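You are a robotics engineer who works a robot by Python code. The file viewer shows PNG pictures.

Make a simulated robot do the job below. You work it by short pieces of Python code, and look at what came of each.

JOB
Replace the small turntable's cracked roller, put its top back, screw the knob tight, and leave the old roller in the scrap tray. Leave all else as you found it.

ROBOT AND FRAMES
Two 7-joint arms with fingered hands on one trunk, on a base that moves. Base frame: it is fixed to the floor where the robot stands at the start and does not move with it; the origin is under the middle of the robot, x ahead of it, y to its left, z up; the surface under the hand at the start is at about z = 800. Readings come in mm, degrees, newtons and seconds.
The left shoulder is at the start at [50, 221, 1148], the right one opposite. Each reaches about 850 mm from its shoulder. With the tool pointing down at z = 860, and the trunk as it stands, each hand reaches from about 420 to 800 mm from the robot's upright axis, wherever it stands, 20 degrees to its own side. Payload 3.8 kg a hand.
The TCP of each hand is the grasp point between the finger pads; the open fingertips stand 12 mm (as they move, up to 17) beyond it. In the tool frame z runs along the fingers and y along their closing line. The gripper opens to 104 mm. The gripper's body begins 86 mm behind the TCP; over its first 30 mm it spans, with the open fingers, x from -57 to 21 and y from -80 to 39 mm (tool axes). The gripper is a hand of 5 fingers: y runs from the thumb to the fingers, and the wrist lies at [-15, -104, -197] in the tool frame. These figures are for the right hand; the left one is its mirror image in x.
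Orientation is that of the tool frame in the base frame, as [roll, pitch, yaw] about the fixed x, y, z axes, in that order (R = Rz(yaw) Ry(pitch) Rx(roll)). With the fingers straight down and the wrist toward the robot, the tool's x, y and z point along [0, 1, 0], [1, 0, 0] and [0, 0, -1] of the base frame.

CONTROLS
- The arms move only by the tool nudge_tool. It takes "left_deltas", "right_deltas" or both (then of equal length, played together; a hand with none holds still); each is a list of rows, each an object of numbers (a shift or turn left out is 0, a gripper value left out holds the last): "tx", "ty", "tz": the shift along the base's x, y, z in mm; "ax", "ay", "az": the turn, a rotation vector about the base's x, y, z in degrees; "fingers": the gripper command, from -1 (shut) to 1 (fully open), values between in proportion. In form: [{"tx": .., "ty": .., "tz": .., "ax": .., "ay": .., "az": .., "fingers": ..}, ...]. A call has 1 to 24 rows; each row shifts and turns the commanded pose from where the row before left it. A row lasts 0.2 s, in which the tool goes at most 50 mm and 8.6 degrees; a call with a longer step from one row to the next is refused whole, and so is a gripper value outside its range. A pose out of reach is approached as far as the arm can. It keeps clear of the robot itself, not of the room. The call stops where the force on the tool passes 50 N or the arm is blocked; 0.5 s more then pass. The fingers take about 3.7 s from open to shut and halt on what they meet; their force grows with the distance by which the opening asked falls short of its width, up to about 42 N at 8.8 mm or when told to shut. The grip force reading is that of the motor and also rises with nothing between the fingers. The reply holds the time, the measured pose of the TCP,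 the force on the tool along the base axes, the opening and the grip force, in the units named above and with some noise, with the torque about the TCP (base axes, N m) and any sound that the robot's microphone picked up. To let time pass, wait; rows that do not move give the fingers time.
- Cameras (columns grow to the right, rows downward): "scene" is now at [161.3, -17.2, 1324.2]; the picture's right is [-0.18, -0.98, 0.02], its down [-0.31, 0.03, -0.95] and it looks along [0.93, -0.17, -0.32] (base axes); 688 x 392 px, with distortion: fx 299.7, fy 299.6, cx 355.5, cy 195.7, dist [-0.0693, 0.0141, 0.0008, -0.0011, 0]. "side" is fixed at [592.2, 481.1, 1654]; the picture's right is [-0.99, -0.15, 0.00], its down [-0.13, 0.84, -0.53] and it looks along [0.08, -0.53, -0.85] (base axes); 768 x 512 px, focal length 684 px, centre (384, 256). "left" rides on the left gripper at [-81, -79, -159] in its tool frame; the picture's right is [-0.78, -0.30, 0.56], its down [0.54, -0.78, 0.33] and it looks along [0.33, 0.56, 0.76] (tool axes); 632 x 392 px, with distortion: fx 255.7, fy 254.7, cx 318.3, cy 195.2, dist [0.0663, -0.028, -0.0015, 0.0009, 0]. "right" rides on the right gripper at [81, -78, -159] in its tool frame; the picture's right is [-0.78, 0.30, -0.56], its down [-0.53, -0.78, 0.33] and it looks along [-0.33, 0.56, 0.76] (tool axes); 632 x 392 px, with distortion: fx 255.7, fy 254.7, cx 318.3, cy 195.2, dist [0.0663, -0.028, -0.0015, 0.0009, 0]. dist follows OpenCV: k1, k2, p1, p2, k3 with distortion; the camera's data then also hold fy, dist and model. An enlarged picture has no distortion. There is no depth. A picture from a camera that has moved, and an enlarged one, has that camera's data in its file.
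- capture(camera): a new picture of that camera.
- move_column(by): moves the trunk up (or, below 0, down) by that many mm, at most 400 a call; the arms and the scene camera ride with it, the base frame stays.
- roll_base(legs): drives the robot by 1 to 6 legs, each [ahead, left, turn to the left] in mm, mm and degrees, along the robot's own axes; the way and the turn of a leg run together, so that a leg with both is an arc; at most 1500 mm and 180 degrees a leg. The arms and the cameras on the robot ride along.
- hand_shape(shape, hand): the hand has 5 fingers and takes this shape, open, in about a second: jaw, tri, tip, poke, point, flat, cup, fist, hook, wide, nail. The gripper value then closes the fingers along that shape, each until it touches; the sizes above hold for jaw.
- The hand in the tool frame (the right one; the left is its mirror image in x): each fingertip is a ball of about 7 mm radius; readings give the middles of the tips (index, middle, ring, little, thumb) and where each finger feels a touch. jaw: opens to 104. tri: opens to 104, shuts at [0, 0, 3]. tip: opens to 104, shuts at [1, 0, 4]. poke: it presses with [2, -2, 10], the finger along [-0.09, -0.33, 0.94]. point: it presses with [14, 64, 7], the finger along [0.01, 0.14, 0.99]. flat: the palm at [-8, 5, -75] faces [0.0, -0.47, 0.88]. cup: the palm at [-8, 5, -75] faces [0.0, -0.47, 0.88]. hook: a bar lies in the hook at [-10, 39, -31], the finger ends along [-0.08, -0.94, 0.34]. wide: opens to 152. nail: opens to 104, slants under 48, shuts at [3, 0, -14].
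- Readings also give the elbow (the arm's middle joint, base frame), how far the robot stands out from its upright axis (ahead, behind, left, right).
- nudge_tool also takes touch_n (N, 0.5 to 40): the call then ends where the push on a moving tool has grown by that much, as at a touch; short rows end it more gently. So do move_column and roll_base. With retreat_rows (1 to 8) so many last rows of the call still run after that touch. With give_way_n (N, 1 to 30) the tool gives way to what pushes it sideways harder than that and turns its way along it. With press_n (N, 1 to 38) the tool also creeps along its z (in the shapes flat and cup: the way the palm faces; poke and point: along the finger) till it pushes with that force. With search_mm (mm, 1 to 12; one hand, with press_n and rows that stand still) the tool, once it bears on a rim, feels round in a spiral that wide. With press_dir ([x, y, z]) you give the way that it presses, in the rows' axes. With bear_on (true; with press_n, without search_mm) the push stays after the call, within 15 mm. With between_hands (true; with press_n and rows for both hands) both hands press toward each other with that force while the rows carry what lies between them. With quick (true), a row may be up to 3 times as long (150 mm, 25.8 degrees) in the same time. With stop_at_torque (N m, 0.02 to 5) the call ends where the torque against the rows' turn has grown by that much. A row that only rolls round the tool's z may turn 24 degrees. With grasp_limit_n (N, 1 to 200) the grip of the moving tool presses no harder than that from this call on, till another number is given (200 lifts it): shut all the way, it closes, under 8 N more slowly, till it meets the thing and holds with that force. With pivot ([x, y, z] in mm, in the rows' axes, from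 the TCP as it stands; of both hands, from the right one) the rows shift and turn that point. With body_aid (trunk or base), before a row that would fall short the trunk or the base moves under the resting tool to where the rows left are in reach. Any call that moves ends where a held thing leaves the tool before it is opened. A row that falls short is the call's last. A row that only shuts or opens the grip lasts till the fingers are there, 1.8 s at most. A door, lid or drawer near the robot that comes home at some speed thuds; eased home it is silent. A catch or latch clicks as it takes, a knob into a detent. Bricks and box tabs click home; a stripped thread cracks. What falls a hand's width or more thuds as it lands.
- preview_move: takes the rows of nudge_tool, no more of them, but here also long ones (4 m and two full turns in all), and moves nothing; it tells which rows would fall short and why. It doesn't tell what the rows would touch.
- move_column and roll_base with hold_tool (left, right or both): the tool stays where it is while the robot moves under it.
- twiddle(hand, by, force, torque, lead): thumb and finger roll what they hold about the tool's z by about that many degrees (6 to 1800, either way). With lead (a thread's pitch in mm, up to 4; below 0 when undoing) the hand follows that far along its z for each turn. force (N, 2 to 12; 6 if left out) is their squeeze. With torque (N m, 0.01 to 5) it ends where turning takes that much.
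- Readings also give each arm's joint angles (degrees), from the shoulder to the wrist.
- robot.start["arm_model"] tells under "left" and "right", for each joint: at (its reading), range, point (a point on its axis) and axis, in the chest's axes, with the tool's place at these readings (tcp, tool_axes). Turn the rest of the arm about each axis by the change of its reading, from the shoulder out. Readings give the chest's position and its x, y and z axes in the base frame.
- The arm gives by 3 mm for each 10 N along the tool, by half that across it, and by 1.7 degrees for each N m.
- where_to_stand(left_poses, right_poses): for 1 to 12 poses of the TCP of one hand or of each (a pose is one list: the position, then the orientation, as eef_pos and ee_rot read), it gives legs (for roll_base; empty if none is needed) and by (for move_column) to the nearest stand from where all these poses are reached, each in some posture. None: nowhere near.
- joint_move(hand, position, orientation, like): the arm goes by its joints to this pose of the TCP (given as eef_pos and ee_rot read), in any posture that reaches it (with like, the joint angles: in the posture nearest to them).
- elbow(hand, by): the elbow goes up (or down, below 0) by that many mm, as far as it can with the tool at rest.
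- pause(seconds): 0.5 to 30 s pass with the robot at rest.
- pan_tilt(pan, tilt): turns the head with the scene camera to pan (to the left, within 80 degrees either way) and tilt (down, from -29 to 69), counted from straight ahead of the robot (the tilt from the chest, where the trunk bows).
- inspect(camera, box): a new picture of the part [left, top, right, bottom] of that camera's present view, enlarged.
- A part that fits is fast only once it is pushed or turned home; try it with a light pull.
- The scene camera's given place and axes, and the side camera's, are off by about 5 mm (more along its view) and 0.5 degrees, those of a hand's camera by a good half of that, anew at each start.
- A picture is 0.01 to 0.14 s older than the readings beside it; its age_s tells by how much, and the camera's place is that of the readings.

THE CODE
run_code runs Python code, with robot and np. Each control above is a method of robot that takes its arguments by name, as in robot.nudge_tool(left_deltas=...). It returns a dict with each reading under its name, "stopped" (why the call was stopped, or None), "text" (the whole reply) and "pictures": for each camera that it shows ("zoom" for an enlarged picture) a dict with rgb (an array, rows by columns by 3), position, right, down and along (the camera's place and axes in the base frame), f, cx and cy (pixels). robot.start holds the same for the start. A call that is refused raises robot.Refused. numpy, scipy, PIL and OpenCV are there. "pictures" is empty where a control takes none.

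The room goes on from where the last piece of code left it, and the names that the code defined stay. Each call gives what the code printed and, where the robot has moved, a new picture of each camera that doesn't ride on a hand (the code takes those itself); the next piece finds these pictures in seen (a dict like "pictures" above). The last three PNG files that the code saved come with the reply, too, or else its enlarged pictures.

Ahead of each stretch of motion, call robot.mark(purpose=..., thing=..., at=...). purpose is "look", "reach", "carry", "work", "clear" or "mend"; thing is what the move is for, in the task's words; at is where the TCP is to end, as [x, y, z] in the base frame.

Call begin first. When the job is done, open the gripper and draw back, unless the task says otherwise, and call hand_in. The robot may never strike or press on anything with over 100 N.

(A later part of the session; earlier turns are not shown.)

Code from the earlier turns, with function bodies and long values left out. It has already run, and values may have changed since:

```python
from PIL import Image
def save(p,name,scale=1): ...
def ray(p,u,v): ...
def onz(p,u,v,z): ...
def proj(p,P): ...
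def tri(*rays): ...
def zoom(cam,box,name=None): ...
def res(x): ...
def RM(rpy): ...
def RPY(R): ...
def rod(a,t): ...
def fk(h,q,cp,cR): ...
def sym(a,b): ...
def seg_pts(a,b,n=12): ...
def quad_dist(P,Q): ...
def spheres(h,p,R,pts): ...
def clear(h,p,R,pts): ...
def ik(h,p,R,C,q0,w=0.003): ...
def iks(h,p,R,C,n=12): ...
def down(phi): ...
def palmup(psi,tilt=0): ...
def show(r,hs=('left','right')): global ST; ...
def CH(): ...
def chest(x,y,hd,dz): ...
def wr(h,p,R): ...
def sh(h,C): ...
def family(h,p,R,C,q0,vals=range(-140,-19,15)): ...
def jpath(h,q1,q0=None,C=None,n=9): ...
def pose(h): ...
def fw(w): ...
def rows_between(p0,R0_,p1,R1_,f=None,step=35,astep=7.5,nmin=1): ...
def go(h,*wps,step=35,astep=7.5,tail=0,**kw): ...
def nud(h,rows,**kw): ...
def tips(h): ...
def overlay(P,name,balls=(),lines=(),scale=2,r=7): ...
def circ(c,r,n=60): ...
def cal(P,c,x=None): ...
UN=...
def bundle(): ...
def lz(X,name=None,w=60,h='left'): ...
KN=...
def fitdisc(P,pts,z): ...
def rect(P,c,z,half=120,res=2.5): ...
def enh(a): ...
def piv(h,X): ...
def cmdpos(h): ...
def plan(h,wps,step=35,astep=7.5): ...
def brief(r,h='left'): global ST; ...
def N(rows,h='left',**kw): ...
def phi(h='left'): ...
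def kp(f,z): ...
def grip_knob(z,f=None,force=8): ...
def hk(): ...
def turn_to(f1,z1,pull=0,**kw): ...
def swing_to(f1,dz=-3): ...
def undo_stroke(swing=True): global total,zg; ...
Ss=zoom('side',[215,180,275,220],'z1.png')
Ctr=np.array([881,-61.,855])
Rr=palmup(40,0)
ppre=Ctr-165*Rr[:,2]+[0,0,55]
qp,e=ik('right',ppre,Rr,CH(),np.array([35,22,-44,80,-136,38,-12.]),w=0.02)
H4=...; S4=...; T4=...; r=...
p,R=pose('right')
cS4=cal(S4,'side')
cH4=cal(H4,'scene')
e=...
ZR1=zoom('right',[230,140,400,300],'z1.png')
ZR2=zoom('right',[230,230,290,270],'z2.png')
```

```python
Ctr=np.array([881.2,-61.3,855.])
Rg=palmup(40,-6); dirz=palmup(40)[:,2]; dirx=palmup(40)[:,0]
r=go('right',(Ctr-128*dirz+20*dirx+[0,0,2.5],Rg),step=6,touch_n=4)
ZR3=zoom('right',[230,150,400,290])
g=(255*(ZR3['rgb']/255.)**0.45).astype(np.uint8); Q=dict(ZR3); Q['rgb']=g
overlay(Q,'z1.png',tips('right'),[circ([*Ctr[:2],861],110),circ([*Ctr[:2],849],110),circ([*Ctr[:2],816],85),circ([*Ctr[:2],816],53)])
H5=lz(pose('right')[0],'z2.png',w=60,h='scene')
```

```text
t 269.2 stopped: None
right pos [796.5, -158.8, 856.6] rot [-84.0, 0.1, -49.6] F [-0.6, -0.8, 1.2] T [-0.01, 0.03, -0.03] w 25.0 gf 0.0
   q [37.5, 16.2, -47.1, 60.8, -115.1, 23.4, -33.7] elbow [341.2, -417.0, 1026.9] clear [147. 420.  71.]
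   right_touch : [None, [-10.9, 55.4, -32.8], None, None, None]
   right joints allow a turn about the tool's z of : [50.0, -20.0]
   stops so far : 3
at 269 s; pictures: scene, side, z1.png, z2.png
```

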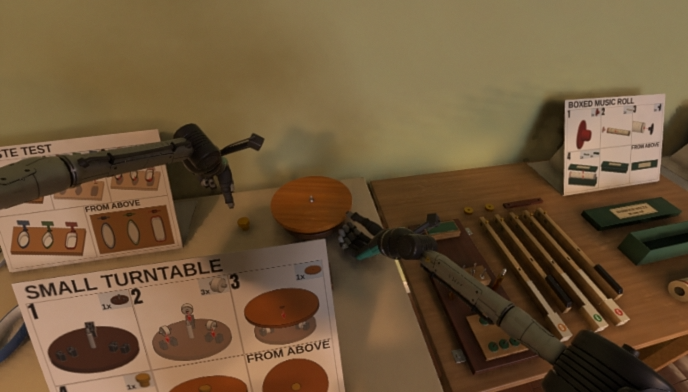

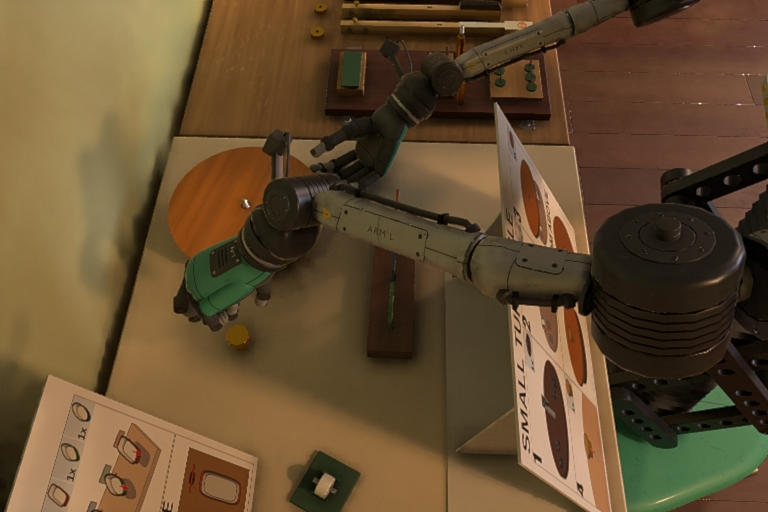

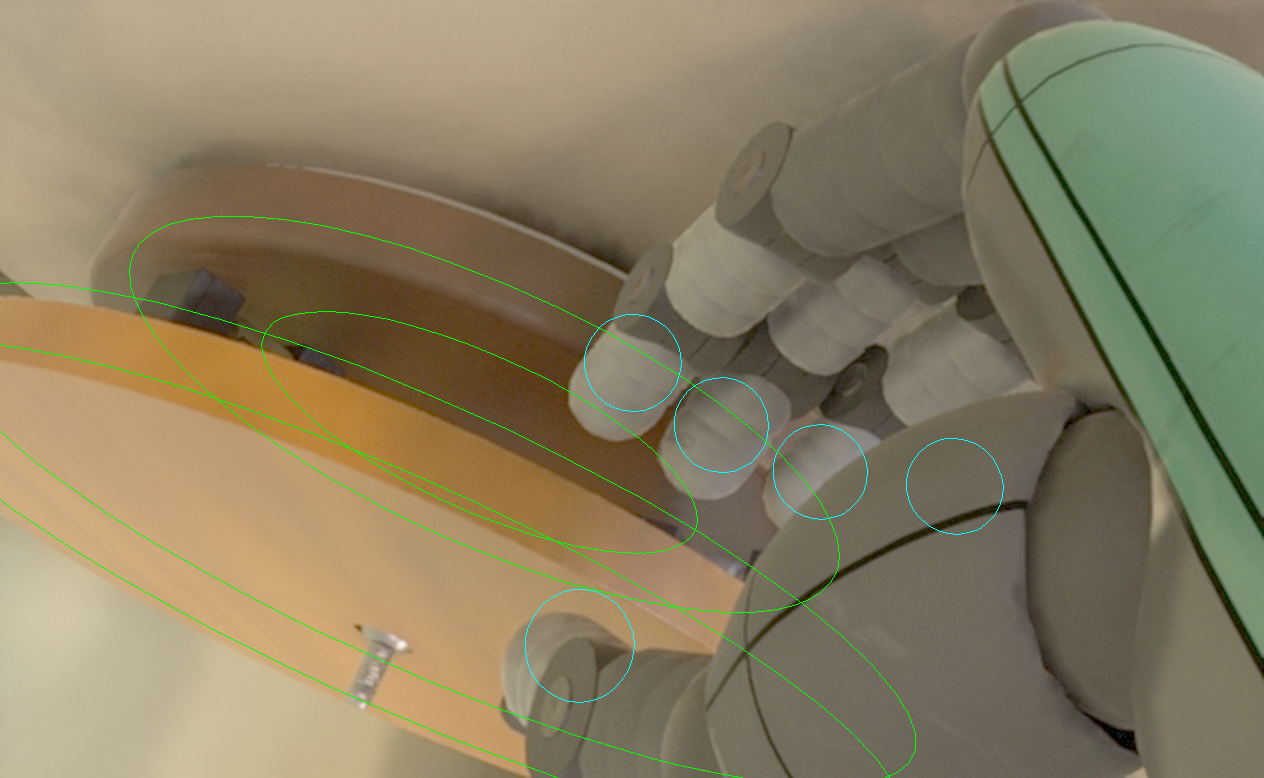

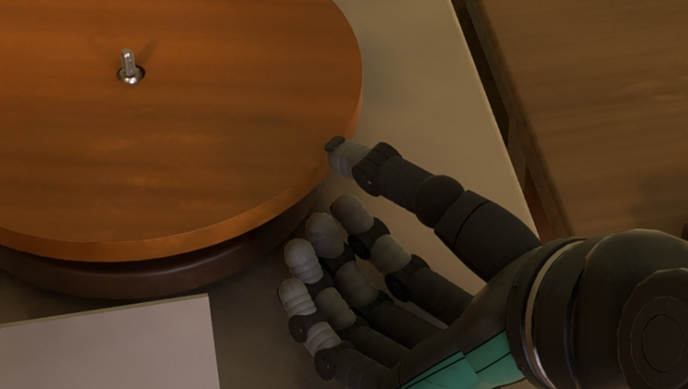

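```python
T5=tips('right')
KN+=[('right',ZR3,(308.5,196.5),T5[0],.8),('right',ZR3,(354,226),T5[1],.8),('right',ZR3,(278.5,334),T5[4],1.2),('right',ZR1,(310,195),T4[0],.8),('right',ZR1,(352,219),T4[1],.8),
     ('side',S4,(284,333),T4[0],.8),('side',S4,(410,420),T4[3],.8),('scene',H4,(349,216),T4[0],1),('scene',H5,(346,211),T5[0],1)]
UN['stud']=[('side',Ss,(371,251),.4),('scene',H4,(169.5,82.5),.7),('scene',H5,(126.5,52),.7),('right',ZR3,(182.5,351),.5),('right',ZR2,(240,289),.5)]
UN['hole']=[('side',Ss,(392.5,321),.4),('scene',H4,(172.7,102),.7),('scene',H5,(131,73.5),.7),('right',ZR3,(191.5,319.5),.5),('right',ZR2,(281,187),.5)]
B=bundle()
cR3=cal(ZR3,'right'); Ctr=np.r_[B['hole'][:2],B['hole'][2]-6]
for z in (816,820):
  for uv in [(203,268),(245,297),(165,272),(305,346),(680,527),(756,549),(450,265),(200,225)]:
    X=onz(cR3,uv[0]/2,uv[1]/2,z)-Ctr; print(z,uv,round(np.hypot(*X[:2]),1),round(np.degrees(np.arctan2(X[1],X[0]))))
for uv in [(450,198),(280,163),(620,268)]:
    X=onz(cR3,uv[0]/2,uv[1]/2,798.5)-Ctr; print(uv,round(np.hypot(*X[:2]),1))
Q=dict(cR3); Q['rgb']=g
overlay(Q,'z1.png',T5,[circ([*Ctr[:2],Ctr[2]+6],110),circ([*Ctr[:2],Ctr[2]-6],110),circ([*Ctr[:2],818],88),circ([*Ctr[:2],799],88)])
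```

```text
left [-1.23, -4.13, -3.48, -0.25, 0.26, 0.13]
right [1.85, -3.09, 0.49, -0.17, -0.17, -0.11]
scene [-0.61, -3.93, 6.39, 0.53, -0.31, 0.12]
side [-1.82, -0.05, 4.65, -0.19, -0.14, 0.12]
{'knob': array([892. , -57.8, 890. ]), 'tc': array([1059.1, -223.8,  795.9]), 'salmon': array([ 669.3, -100.4,  891.8]), 'block': array([ 699.4, -105.8,  822.6]), 'foot': array([ 596.4, -106.3,  802.6]), 'ctr': array([ 556.2, -111.5, 1063.9]), 'stud': array([880.8, -61.1, 874.6]), 'hole': array([881.4, -61.9, 861. ])}
[1.6 1.  0.6 0.9 0.8 2.7 0.6 0.  0.9 1.6 2.6 2.  1.2 0.6 2.  0.7 0.6 0.5
 0.7 0.4 2.  0.2 0.6 0.4 0.3 0.9 1.5 0.5 0.6 0.6 1.  0.5 0.1 0.7 1.1 0.2
 0.8 0.5 0.2 0.2 0.2 0.2 0.9 0.9 0.4 3.  1.4 0.5 0.7 0.  0.6 1.2]
816 (203, 268) 73.5 -59
816 (245, 297) 63.0 -59
816 (165, 272) 77.2 -48
816 (305, 346) 45.2 -54
816 (680, 527) 50.4 164
816 (756, 549) 67.9 167
816 (450, 265) 89.5 -110
816 (200, 225) 85.3 -72
820 (203, 268) 77.3 -68
820 (245, 297) 67.3 -69
820 (165, 272) 78.8 -57
820 (305, 346) 49.7 -67
820 (680, 527) 53.0 177
820 (756, 549) 70.0 177
820 (450, 265) 98.1 -111
820 (200, 225) 90.5 -78
(450, 198) 79.6
(280, 163) 81.8
(620, 268) 80.5
at 269 s; pictures: z1.png
```

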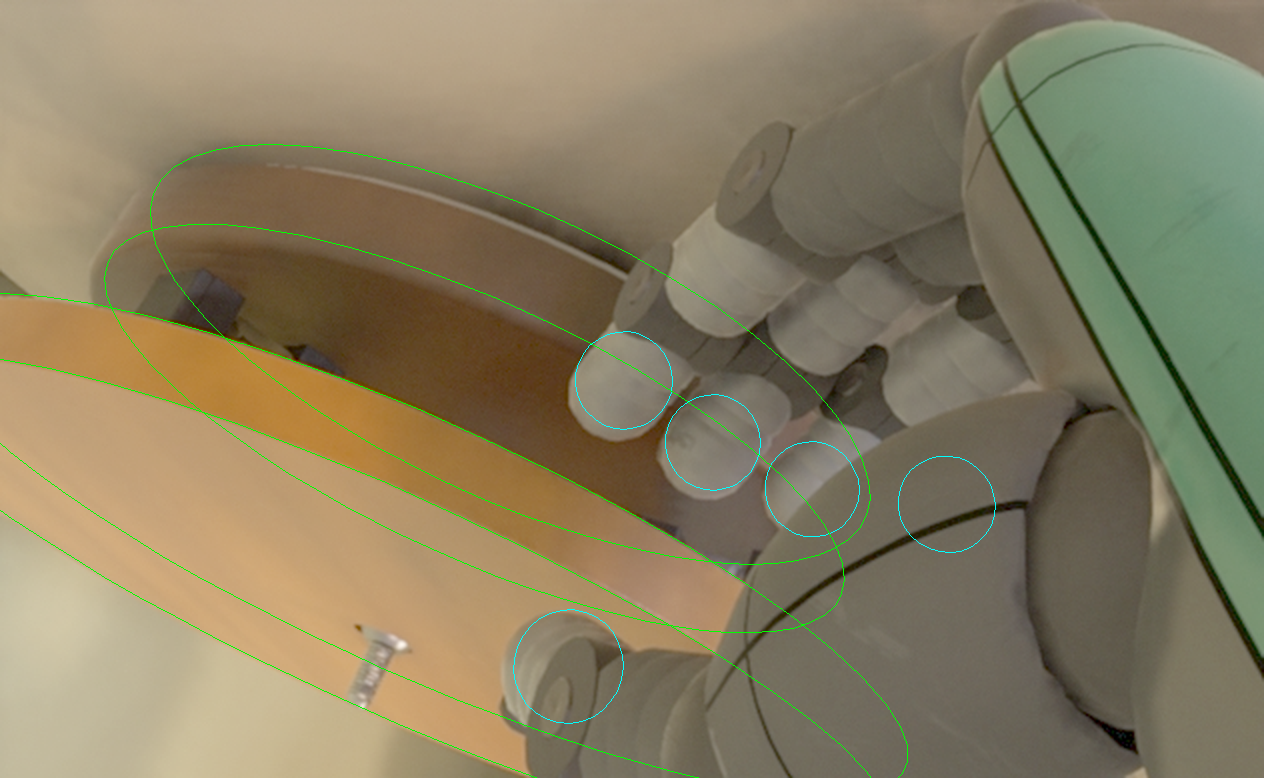

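```python
robot.mark(purpose='reach',thing='top',at=(Ctr-80*dirz+18*dirx).tolist())
r=go('right',(Ctr-126*dirz+20*dirx+[0,0,3.8],Rg),(Ctr-81*dirz+18*dirx+[0,0,3.8],Rg),step=4,touch_n=2.5)
print(tips('right'),(Ctr-pose('right')[0])@pose('right')[1])
H5=lz(pose('right')[0],'z2.png',w=60,h='scene')
ZR4=zoom('right',[200,150,400,310],'z1.png')
```

```text
t 271.9 stopped: stopped in row 11 (right hand): the force on the tool changed by as much as was asked; the commanded pose now lies on the row's line, as far along as the tool got
right pos [819.5, -136.4, 858.8] rot [-83.7, -0.1, -50.1] F [-0.7, 0.9, 2.4] T [0.03, 0.1, -0.05] w 25.1 gf 0.0
   q [42.4, 9.7, -47.7, 50.2, -111.1, 21.7, -39.2] elbow [360.4, -379.5, 1038.9] clear [140. 395.  68.]
   right_touch : [None, [-10.8, 55.1, -32.4], None, None, None]
   right joints allow a turn about the tool's z of : [30.0, -10.0]
   stops so far : 3
   stopped in row 11 (right hand) : the force on the tool changed by as much as was asked; the commanded pose now lies on the row's line, as far along as the tool got
[[ 828.2 -136.8  838.8]
 [ 816.9 -123.7  839.4]
 [ 803.6 -114.1  839. ]
 [ 784.7 -110.3  834.7]
 [ 819.4 -136.6  879.7]] [-17.5  14.2  94.3]
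at 272 s; pictures: scene, side, z2.png, z1.png
```

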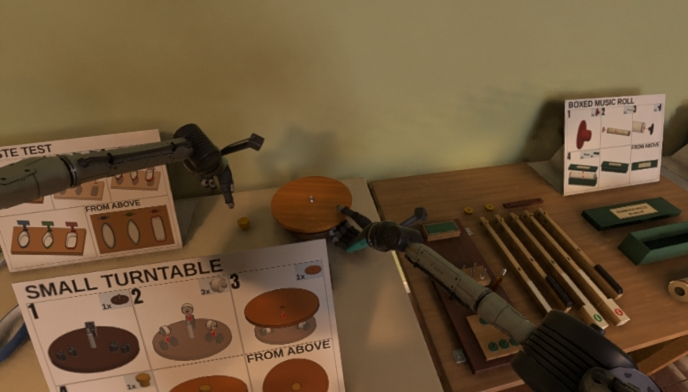

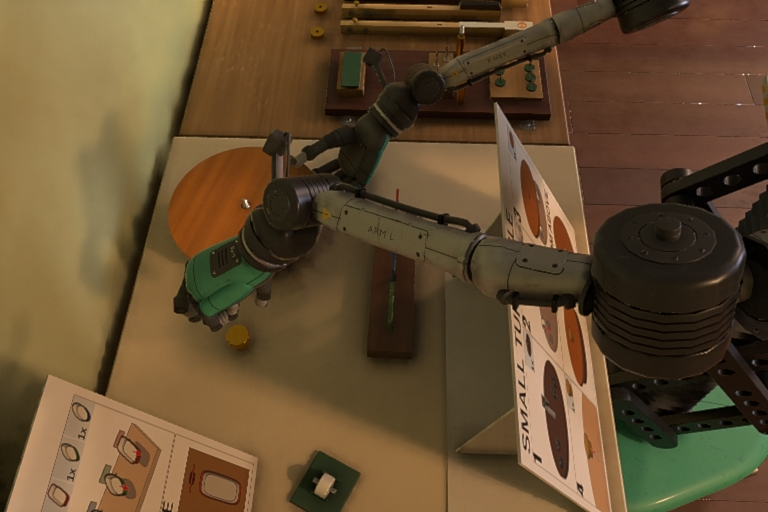

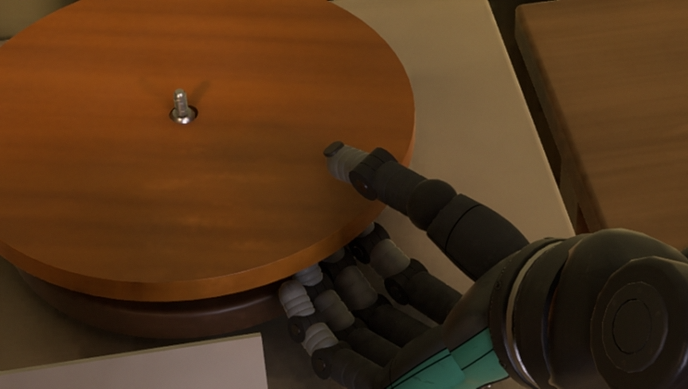

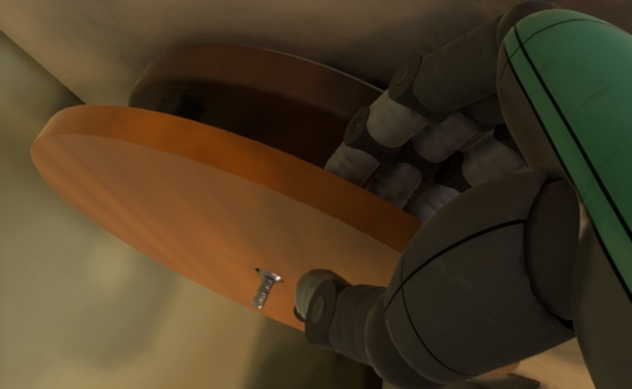

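```python
print(cmdpos('right'))
d=dirz*13/4
r=nud('right',[{'tz':2.2}]+[{'tx':d[0],'ty':d[1]}]*4,touch_n=4)
print(tips('right'),(Ctr-pose('right')[0])@pose('right')[1])
H5=lz(pose('right')[0],'z2.png',w=60,h='scene')
ZR4=zoom('right',[200,150,400,310],'z1.png')
```

```text
[ 820.7 -137.9  858.5]
t 273.1 stopped: stopped in row 4 (right hand): the force on the tool changed by as much as was asked; the commanded pose now lies on the row's line, as far along as the tool got
right pos [821.6, -136.8, 858.9] rot [-83.9, -0.2, -50.1] F [-0.4, -0.5, 0.4] T [0.03, 0.01, -0.01] w 25.5 gf 0.1
   q [42.7, 9.6, -47.8, 49.9, -111.1, 21.8, -39.2] elbow [364.3, -379.0, 1039.1] clear [139. 394.  69.]
   right joints allow a turn about the tool's z of : [30.0, -10.0]
   stops so far : 3
   stopped in row 4 (right hand) : the force on the tool changed by as much as was asked; the commanded pose now lies on the row's line, as far along as the tool got
[[ 830.3 -137.3  838.9]
 [ 818.8 -123.4  839. ]
 [ 805.7 -114.6  839. ]
 [ 786.8 -110.8  834.8]
 [ 821.5 -136.9  879.8]] [-19.1  13.8  93. ]
at 273 s; pictures: scene, side, z2.png, z1.png
```

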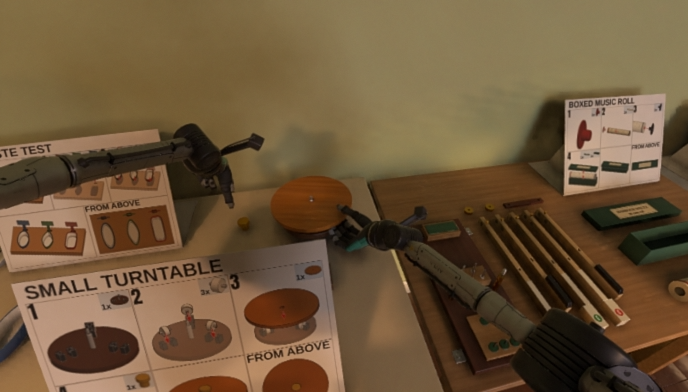

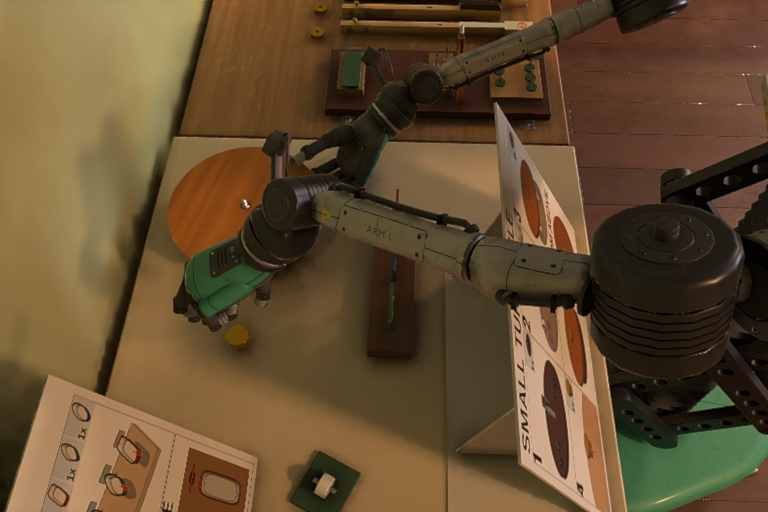

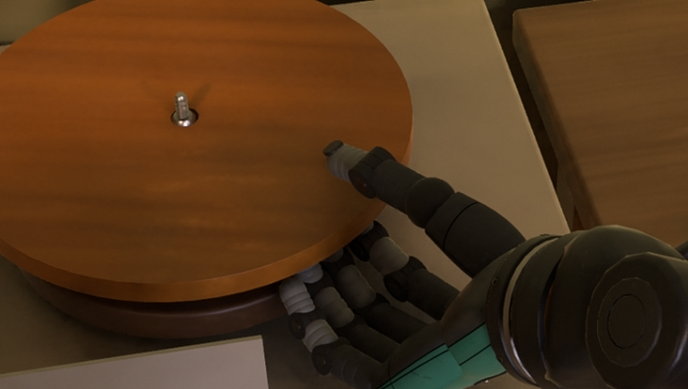

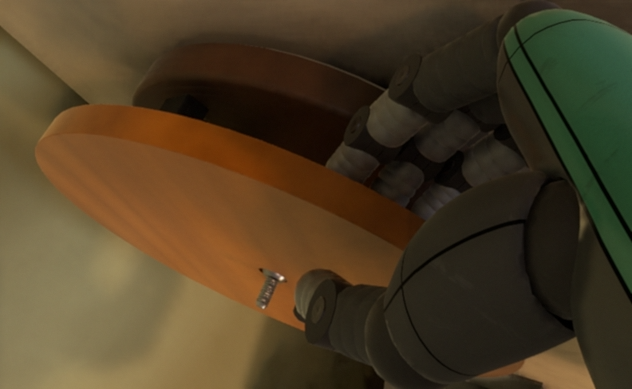

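```python
print(cmdpos('right'))
d=dirz*11/6
r=nud('right',[{'tz':1.2}]+[{'tx':d[0],'ty':d[1]}]*6,touch_n=3.5)
print(tips('right'),(Ctr-pose('right')[0])@pose('right')[1],cmdpos('right'))
H5=lz(pose('right')[0],'z2.png',w=60,h='scene')
ZR4=zoom('right',[250,160,380,250]); Image.fromarray((255*(ZR4['rgb']/255.)**0.45).astype(np.uint8)).resize((1264,778),Image.LANCZOS).save('z1.png')
```

```text
[ 821.6 -137.3  860.6]
t 274.7 stopped: stopped in row 6 (right hand): the force on the tool changed by as much as was asked; the commanded pose now lies on the row's line, as far along as the tool got
right pos [824.3, -136.6, 861.7] rot [-83.8, -0.2, -50.0] F [-1.0, -0.5, 2.1] T [-0.01, 0.02, 0.02] w 24.7 gf 0.2
   q [43.3, 9.1, -47.8, 49.0, -110.5, 21.9, -39.8] elbow [365.5, -376.5, 1042.4] clear [140. 394.  71.]
   right_touch : [None, [-10.8, 40.2, -1.6], None, None, None]
   right joints allow a turn about the tool's z of : [30.0, -10.0]
   stops so far : 3
   stopped in row 6 (right hand) : the force on the tool changed by as much as was asked; the commanded pose now lies on the row's line, as far along as the tool got
[[ 833.  -137.1  841.7]
 [ 821.5 -124.1  843.3]
 [ 808.4 -114.4  841.8]
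 [ 789.5 -110.6  837.5]
 [ 824.2 -136.7  882.6]] [-20.6  16.5  90.6] [ 824.8 -134.2  861.7]
at 275 s; pictures: scene, side, z2.png, z1.png
```

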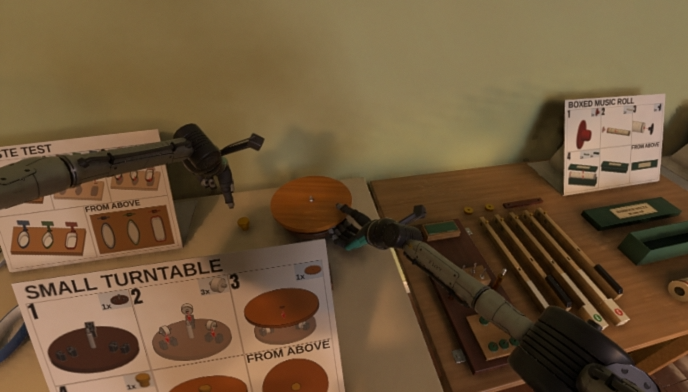

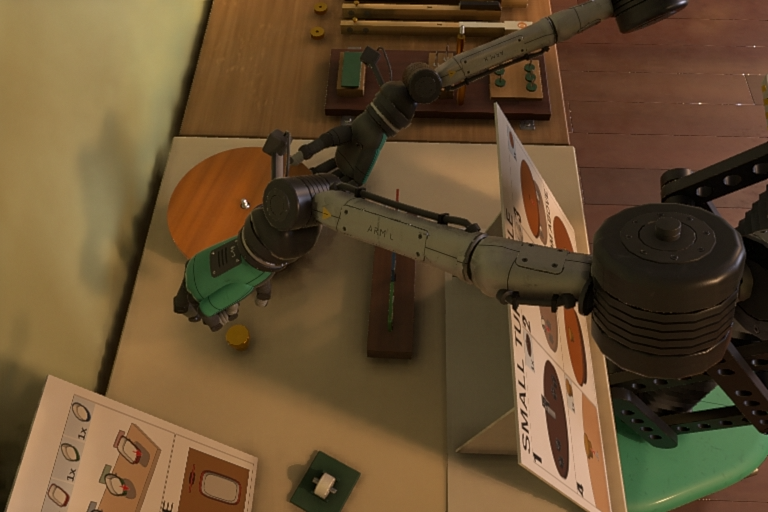

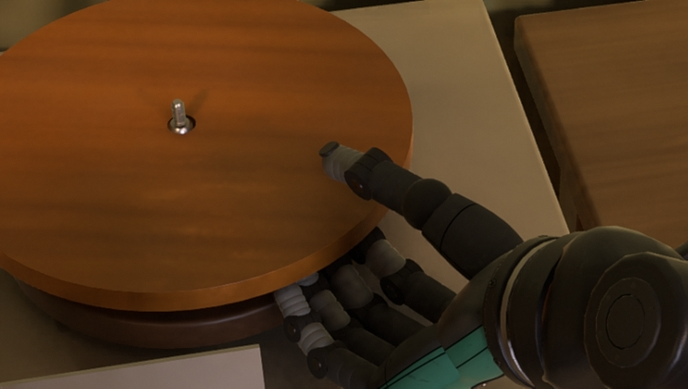

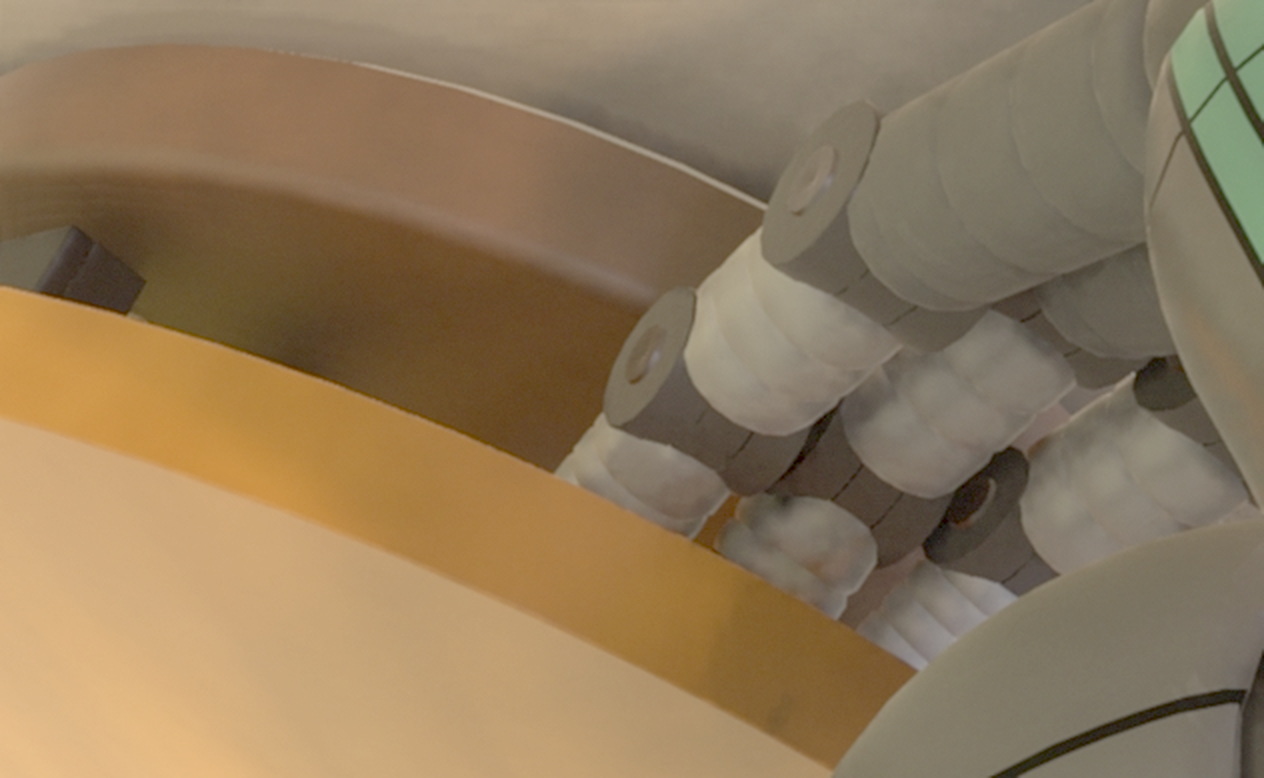

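```python
r=nud('right',[{'tz':-1.5,'tx':-0.4,'ty':-0.6,'fingers':-1},{'tz':-2.3,'tx':-0.4,'ty':-0.6},{'tz':-2.0},{},{},{},{},{}],grasp_limit_n=200)
print(r['right_fingertips'],cmdpos('right'))
H5=lz(Ctr,'z2.png',w=70,h='scene')
ZR4=zoom('right',[180,150,400,310],'z1.png')
```

```text
t 276.5 stopped: None
right pos [824.7, -136.9, 854.7] rot [-84.1, -0.6, -50.2] F [-2.1, -1.5, 3.0] T [-0.3, 0.01, 0.0] w 10.0 gf 42.0
   q [43.4, 8.6, -47.8, 47.6, -109.2, 21.4, -41.9] elbow [365.5, -375.8, 1041.7] clear [140. 395.  71.]
   left_mean force : [-0.15, 0.1, -0.07]
   right_mean force : [-2.49, -0.47, 2.45]
   right_touch : [[5.3, 10.0, 2.7], [-11.9, 10.5, 3.4], [-26.6, 9.5, -0.5], [-43.0, 8.4, -12.4], [0.7, -2.3, 2.0]]
   right joints allow a turn about the tool's z of : [30.0, -10.0]
   stops so far : 3
[[5.2, 13.4, 2.6], [-11.5, 14.2, 1.3], [-27.1, 14.4, -0.3], [-43.0, 13.4, -13.1], [-0.2, -6.8, 2.4]] [ 823.7 -135.4  855.9]
at 277 s; pictures: scene, side, z2.png, z1.png
```

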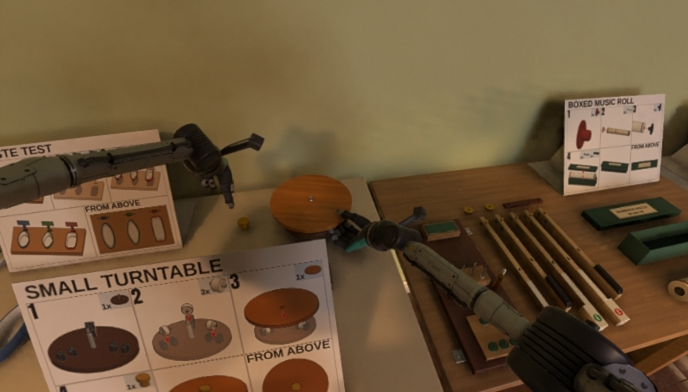

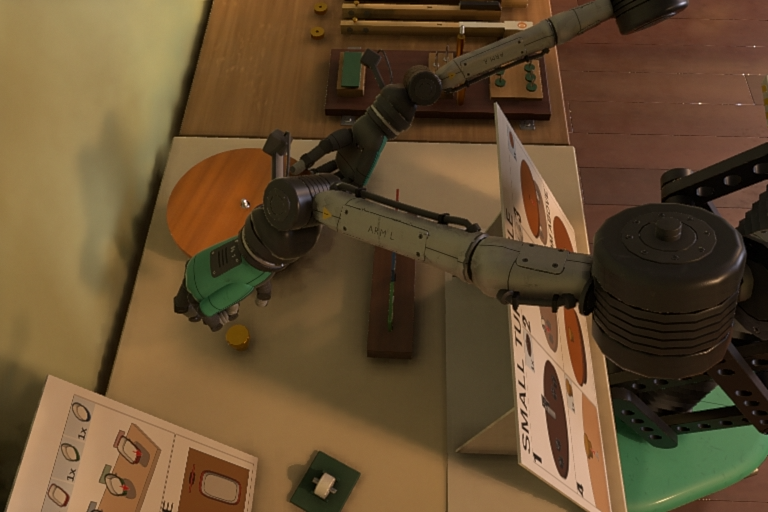

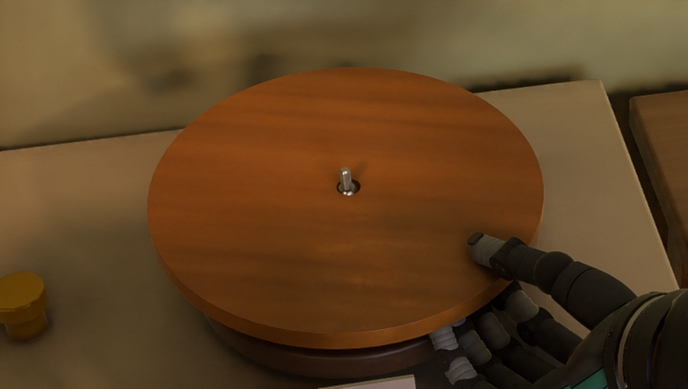

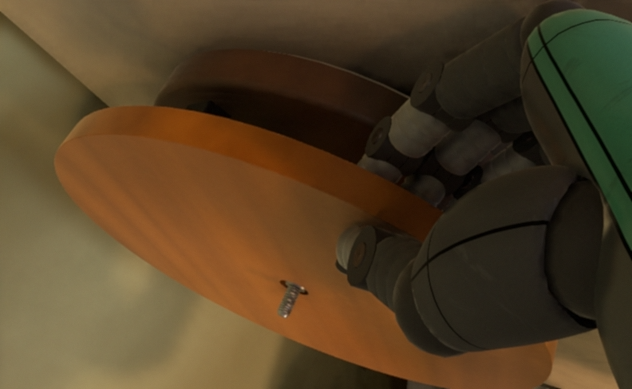

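```python
robot.mark(purpose='carry',thing='top',at=[824,-136,920])
r=nud('right',[{'tz':2,'tx':-0.4}]*2+[{'tz':2}]*4+[{},{}],touch_n=12)
print(r['right_fingertips'],cmdpos('right'))
H5=lz(Ctr,'z2.png',w=70,h='scene')
ZR5=zoom('right',[180,150,400,310],'z1.png')
```

```text
t 278.3 stopped: None
right pos [823.0, -134.6, 867.3] rot [-84.2, -0.4, -50.2] F [0.1, -0.6, -2.1] T [-0.22, 0.11, -0.02] w 9.9 gf 42.0
   q [43.1, 10.1, -48.2, 51.4, -114.2, 22.6, -35.3] elbow [364.5, -380.8, 1042.0] clear [141. 397.  71.]
   left_mean force : [0.19, 0.22, -0.04]
   right_mean force : [0.52, -0.25, -2.24]
   right_touch : [[5.2, 11.0, 4.1], [-11.1, 8.2, 2.4], [-27.0, 6.9, 0.6], None, [0.9, -1.9, 1.6]]
   right joints allow a turn about the tool's z of : [30.0, -20.0]
   stops so far : 3
[[4.9, 14.0, 3.4], [-11.5, 14.2, 1.3], [-27.2, 12.3, 0.2], [-42.0, 12.6, -13.3], [1.3, -6.2, 2.3]] [ 822.7 -135.6  867.9]
at 278 s; pictures: scene, side, z2.png, z1.png
```

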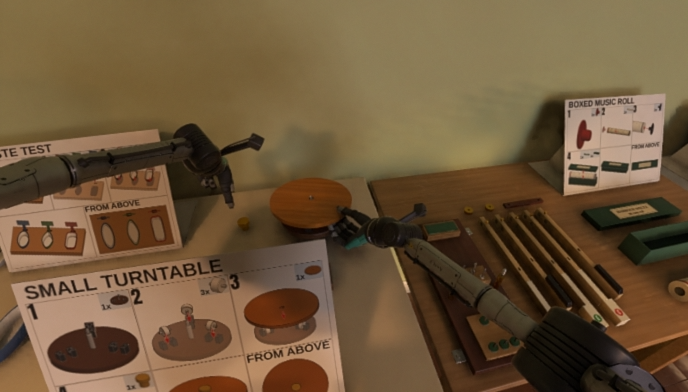

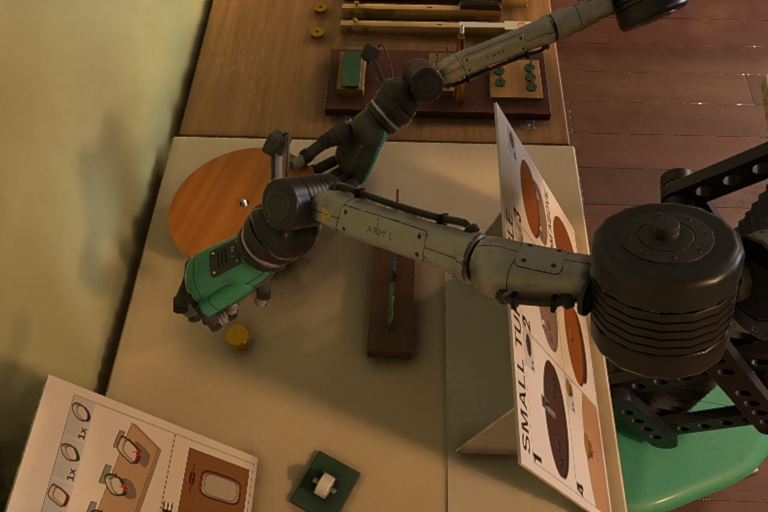

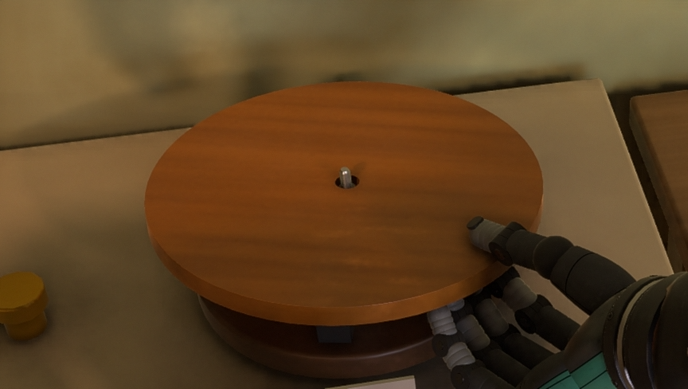

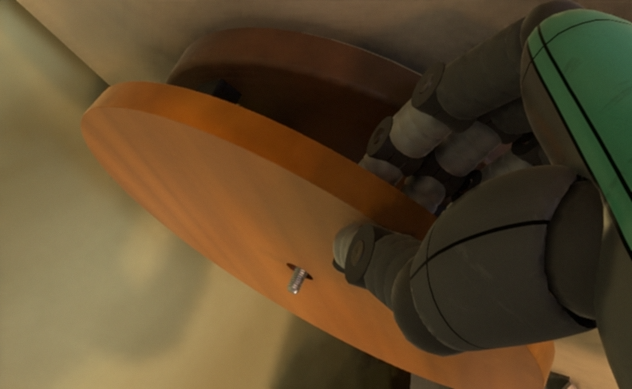

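```python
r=nud('right',[{'tz':3}]*4+[{'tz':5}]*4+[{},{}],touch_n=8)
print(r['right_fingertips'],cmdpos('right'))
H6=lz(Ctr,'z2.png',w=70,h='scene')
ZR6=zoom('right',[180,150,400,310],'z1.png')
L6=lz(Ctr,'z3.png',w=110)
```

```text
t 281.2 stopped: None
right pos [822.9, -135.5, 900.4] rot [-84.2, -0.3, -50.1] F [-0.2, -0.4, -3.0] T [-0.23, 0.15, -0.01] w 9.9 gf 42.1
   q [42.9, 13.1, -47.5, 59.9, -123.1, 27.1, -24.3] elbow [361.8, -398.1, 1042.4] clear [130. 401.  73.]
   left_mean force : [-0.14, 0.14, -0.04]
   right_mean force : [-0.04, -0.17, -2.92]
   right_touch : [[5.3, 10.1, 3.3], [-10.7, 9.6, 4.2], [-26.7, 6.5, 0.3], None, [1.1, -2.0, 0.7]]
   right joints allow a turn about the tool's z of : [50.0, -20.0]
   stops so far : 3
[[5.1, 14.6, 2.9], [-12.4, 13.0, 1.8], [-27.9, 11.0, -0.9], [-42.0, 12.6, -13.3], [1.1, -7.7, 1.5]] [ 822.9 -135.6  900. ]
at 281 s; pictures: scene, side, z2.png, z1.png, z3.png
```

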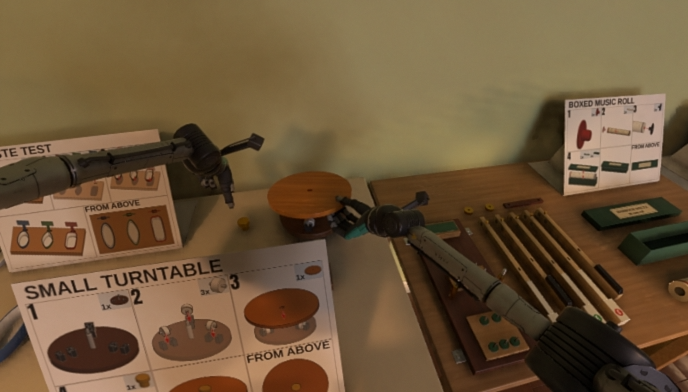

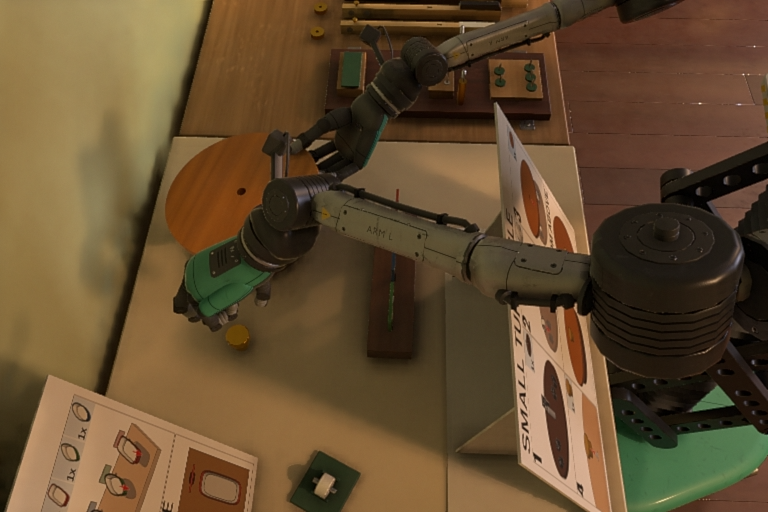

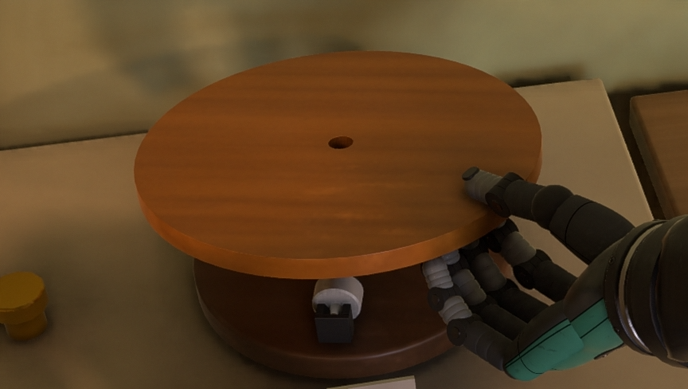

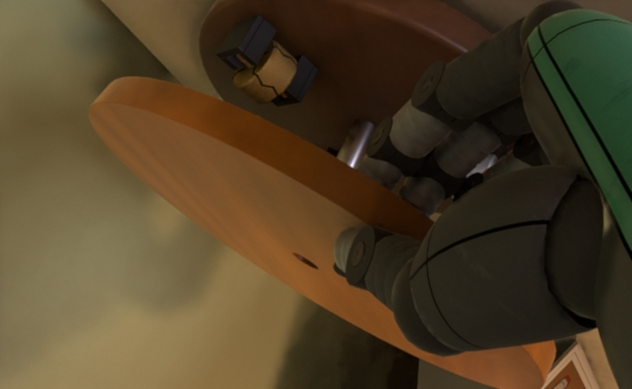

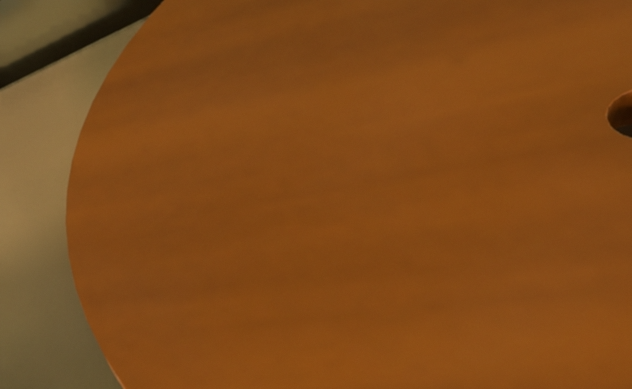

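```python
robot.mark(purpose='carry',thing='top',at=[740,-452,970])
c=cmdpos('right')
r=go('right',(c+[-10,-10,70],palmup(40,-10)),step=14)
r=robot.roll_base(legs=[[0,0,-28]],hold_tool='left'); show(r); print(r['robot x, y, heading'],sh('left',CH()))
r=robot.pan_tilt(pan=32,tilt=38); ST=r
ZR7=zoom('right',[180,150,400,310],'z1.png')
H7=lz(Ctr-[0,0,20],'z2.png',w=45,h='scene')
L7=lz(Ctr-[0,0,20],'z3.png',w=130)
```

```text
t 282.8 stopped: None
right pos [812.8, -146.3, 969.3] rot [-79.9, 0.1, -50.2] F [-0.5, 0.3, -2.8] T [-0.19, 0.18, 0.0] w 10.0 gf 42.0
   q [40.5, 19.1, -43.8, 75.3, -128.4, 31.6, -15.5] elbow [349.9, -427.2, 1040.1] clear [120. 423.  87.]
   right_touch : [[5.7, 9.6, 3.4], [-11.1, 9.1, 4.5], [-27.7, 6.7, 1.4], None, [0.0, -3.7, 0.9]]
   right joints allow a turn about the tool's z of : [70.0, -20.0]
   stops so far : 3
t 287.1 stopped: None
left pos [832.0, 132.9, 930.0] rot [179.9, 0.1, 110.5] F [0.8, 0.3, -0.4] T [0.03, 0.01, 0.03] w 48.3 gf 0.1
   q [98.3, 83.3, -116.5, 92.2, 50.6, -54.5, 77.9] elbow [465.6, 275.7, 1243.7] clear [109. 102. 166.]
right pos [725.7, -453.1, 970.4] rot [-79.9, 0.1, -77.7] F [0.0, -1.1, -2.4] T [-0.11, 0.23, 0.0] w 10.0 gf 42.6
   q [40.5, 19.1, -43.9, 75.2, -128.2, 31.4, -15.7] elbow [184.4, -490.7, 1043.5] clear [305. 702. 313.]
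   right_touch : [[5.0, 9.9, 2.8], [-10.9, 8.9, 4.9], [-27.7, 7.3, 0.8], None, [-0.4, -2.9, 1.8]]
   stops so far : 3
[144.2, -127.3, -29.1] [ 273.6   56.2 1251.9]
at 288 s; pictures: scene, side, z1.png, z2.png, z3.png
```

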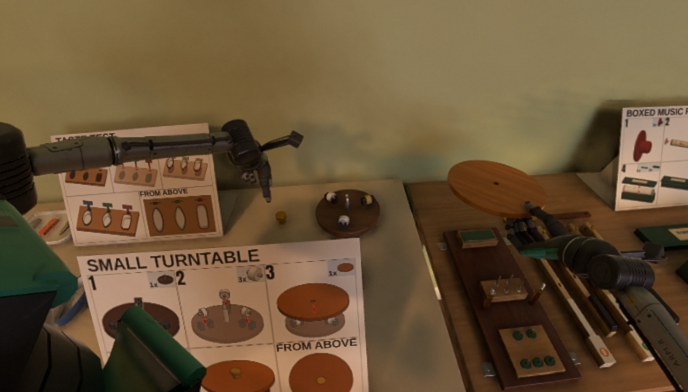

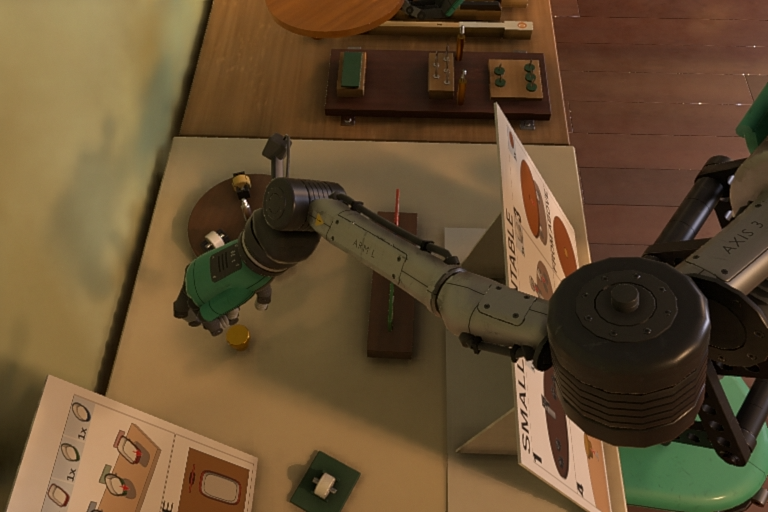

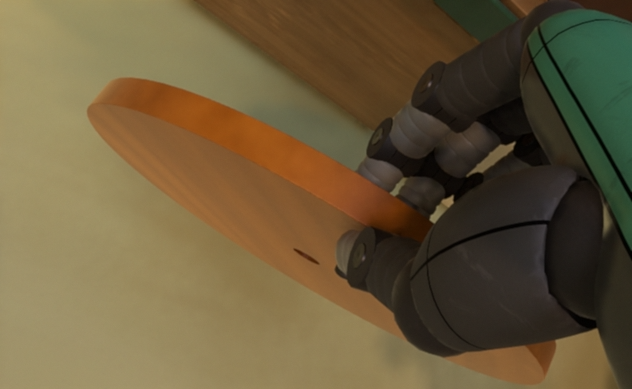

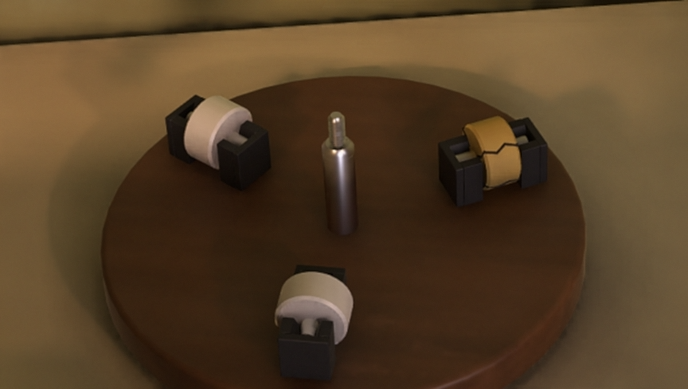

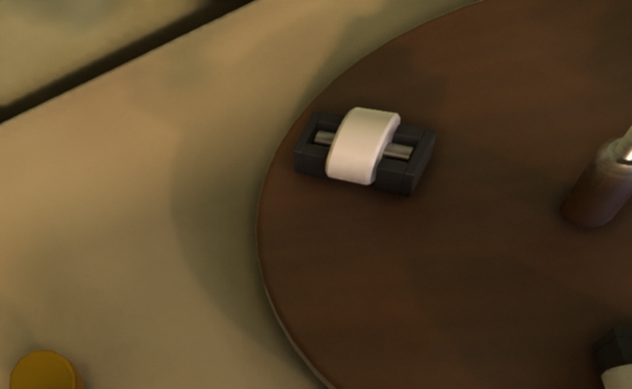

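```python
S8=zoom('side',[215,165,275,215],'z1.png')
H8=zoom('scene',[352,186,392,212],'z2.png')
S9=zoom('side',[295,465,355,505],'z3.png')
print(tri(ray(cal(H7,'scene'),336,114),ray(cal(Ss,'side'),371,251)))
```

```text
(array([880.8, -60.5, 876.1]), [0.2987335880426853, 0.298733588042998])
at 288 s; pictures: z1.png, z2.png, z3.png
```

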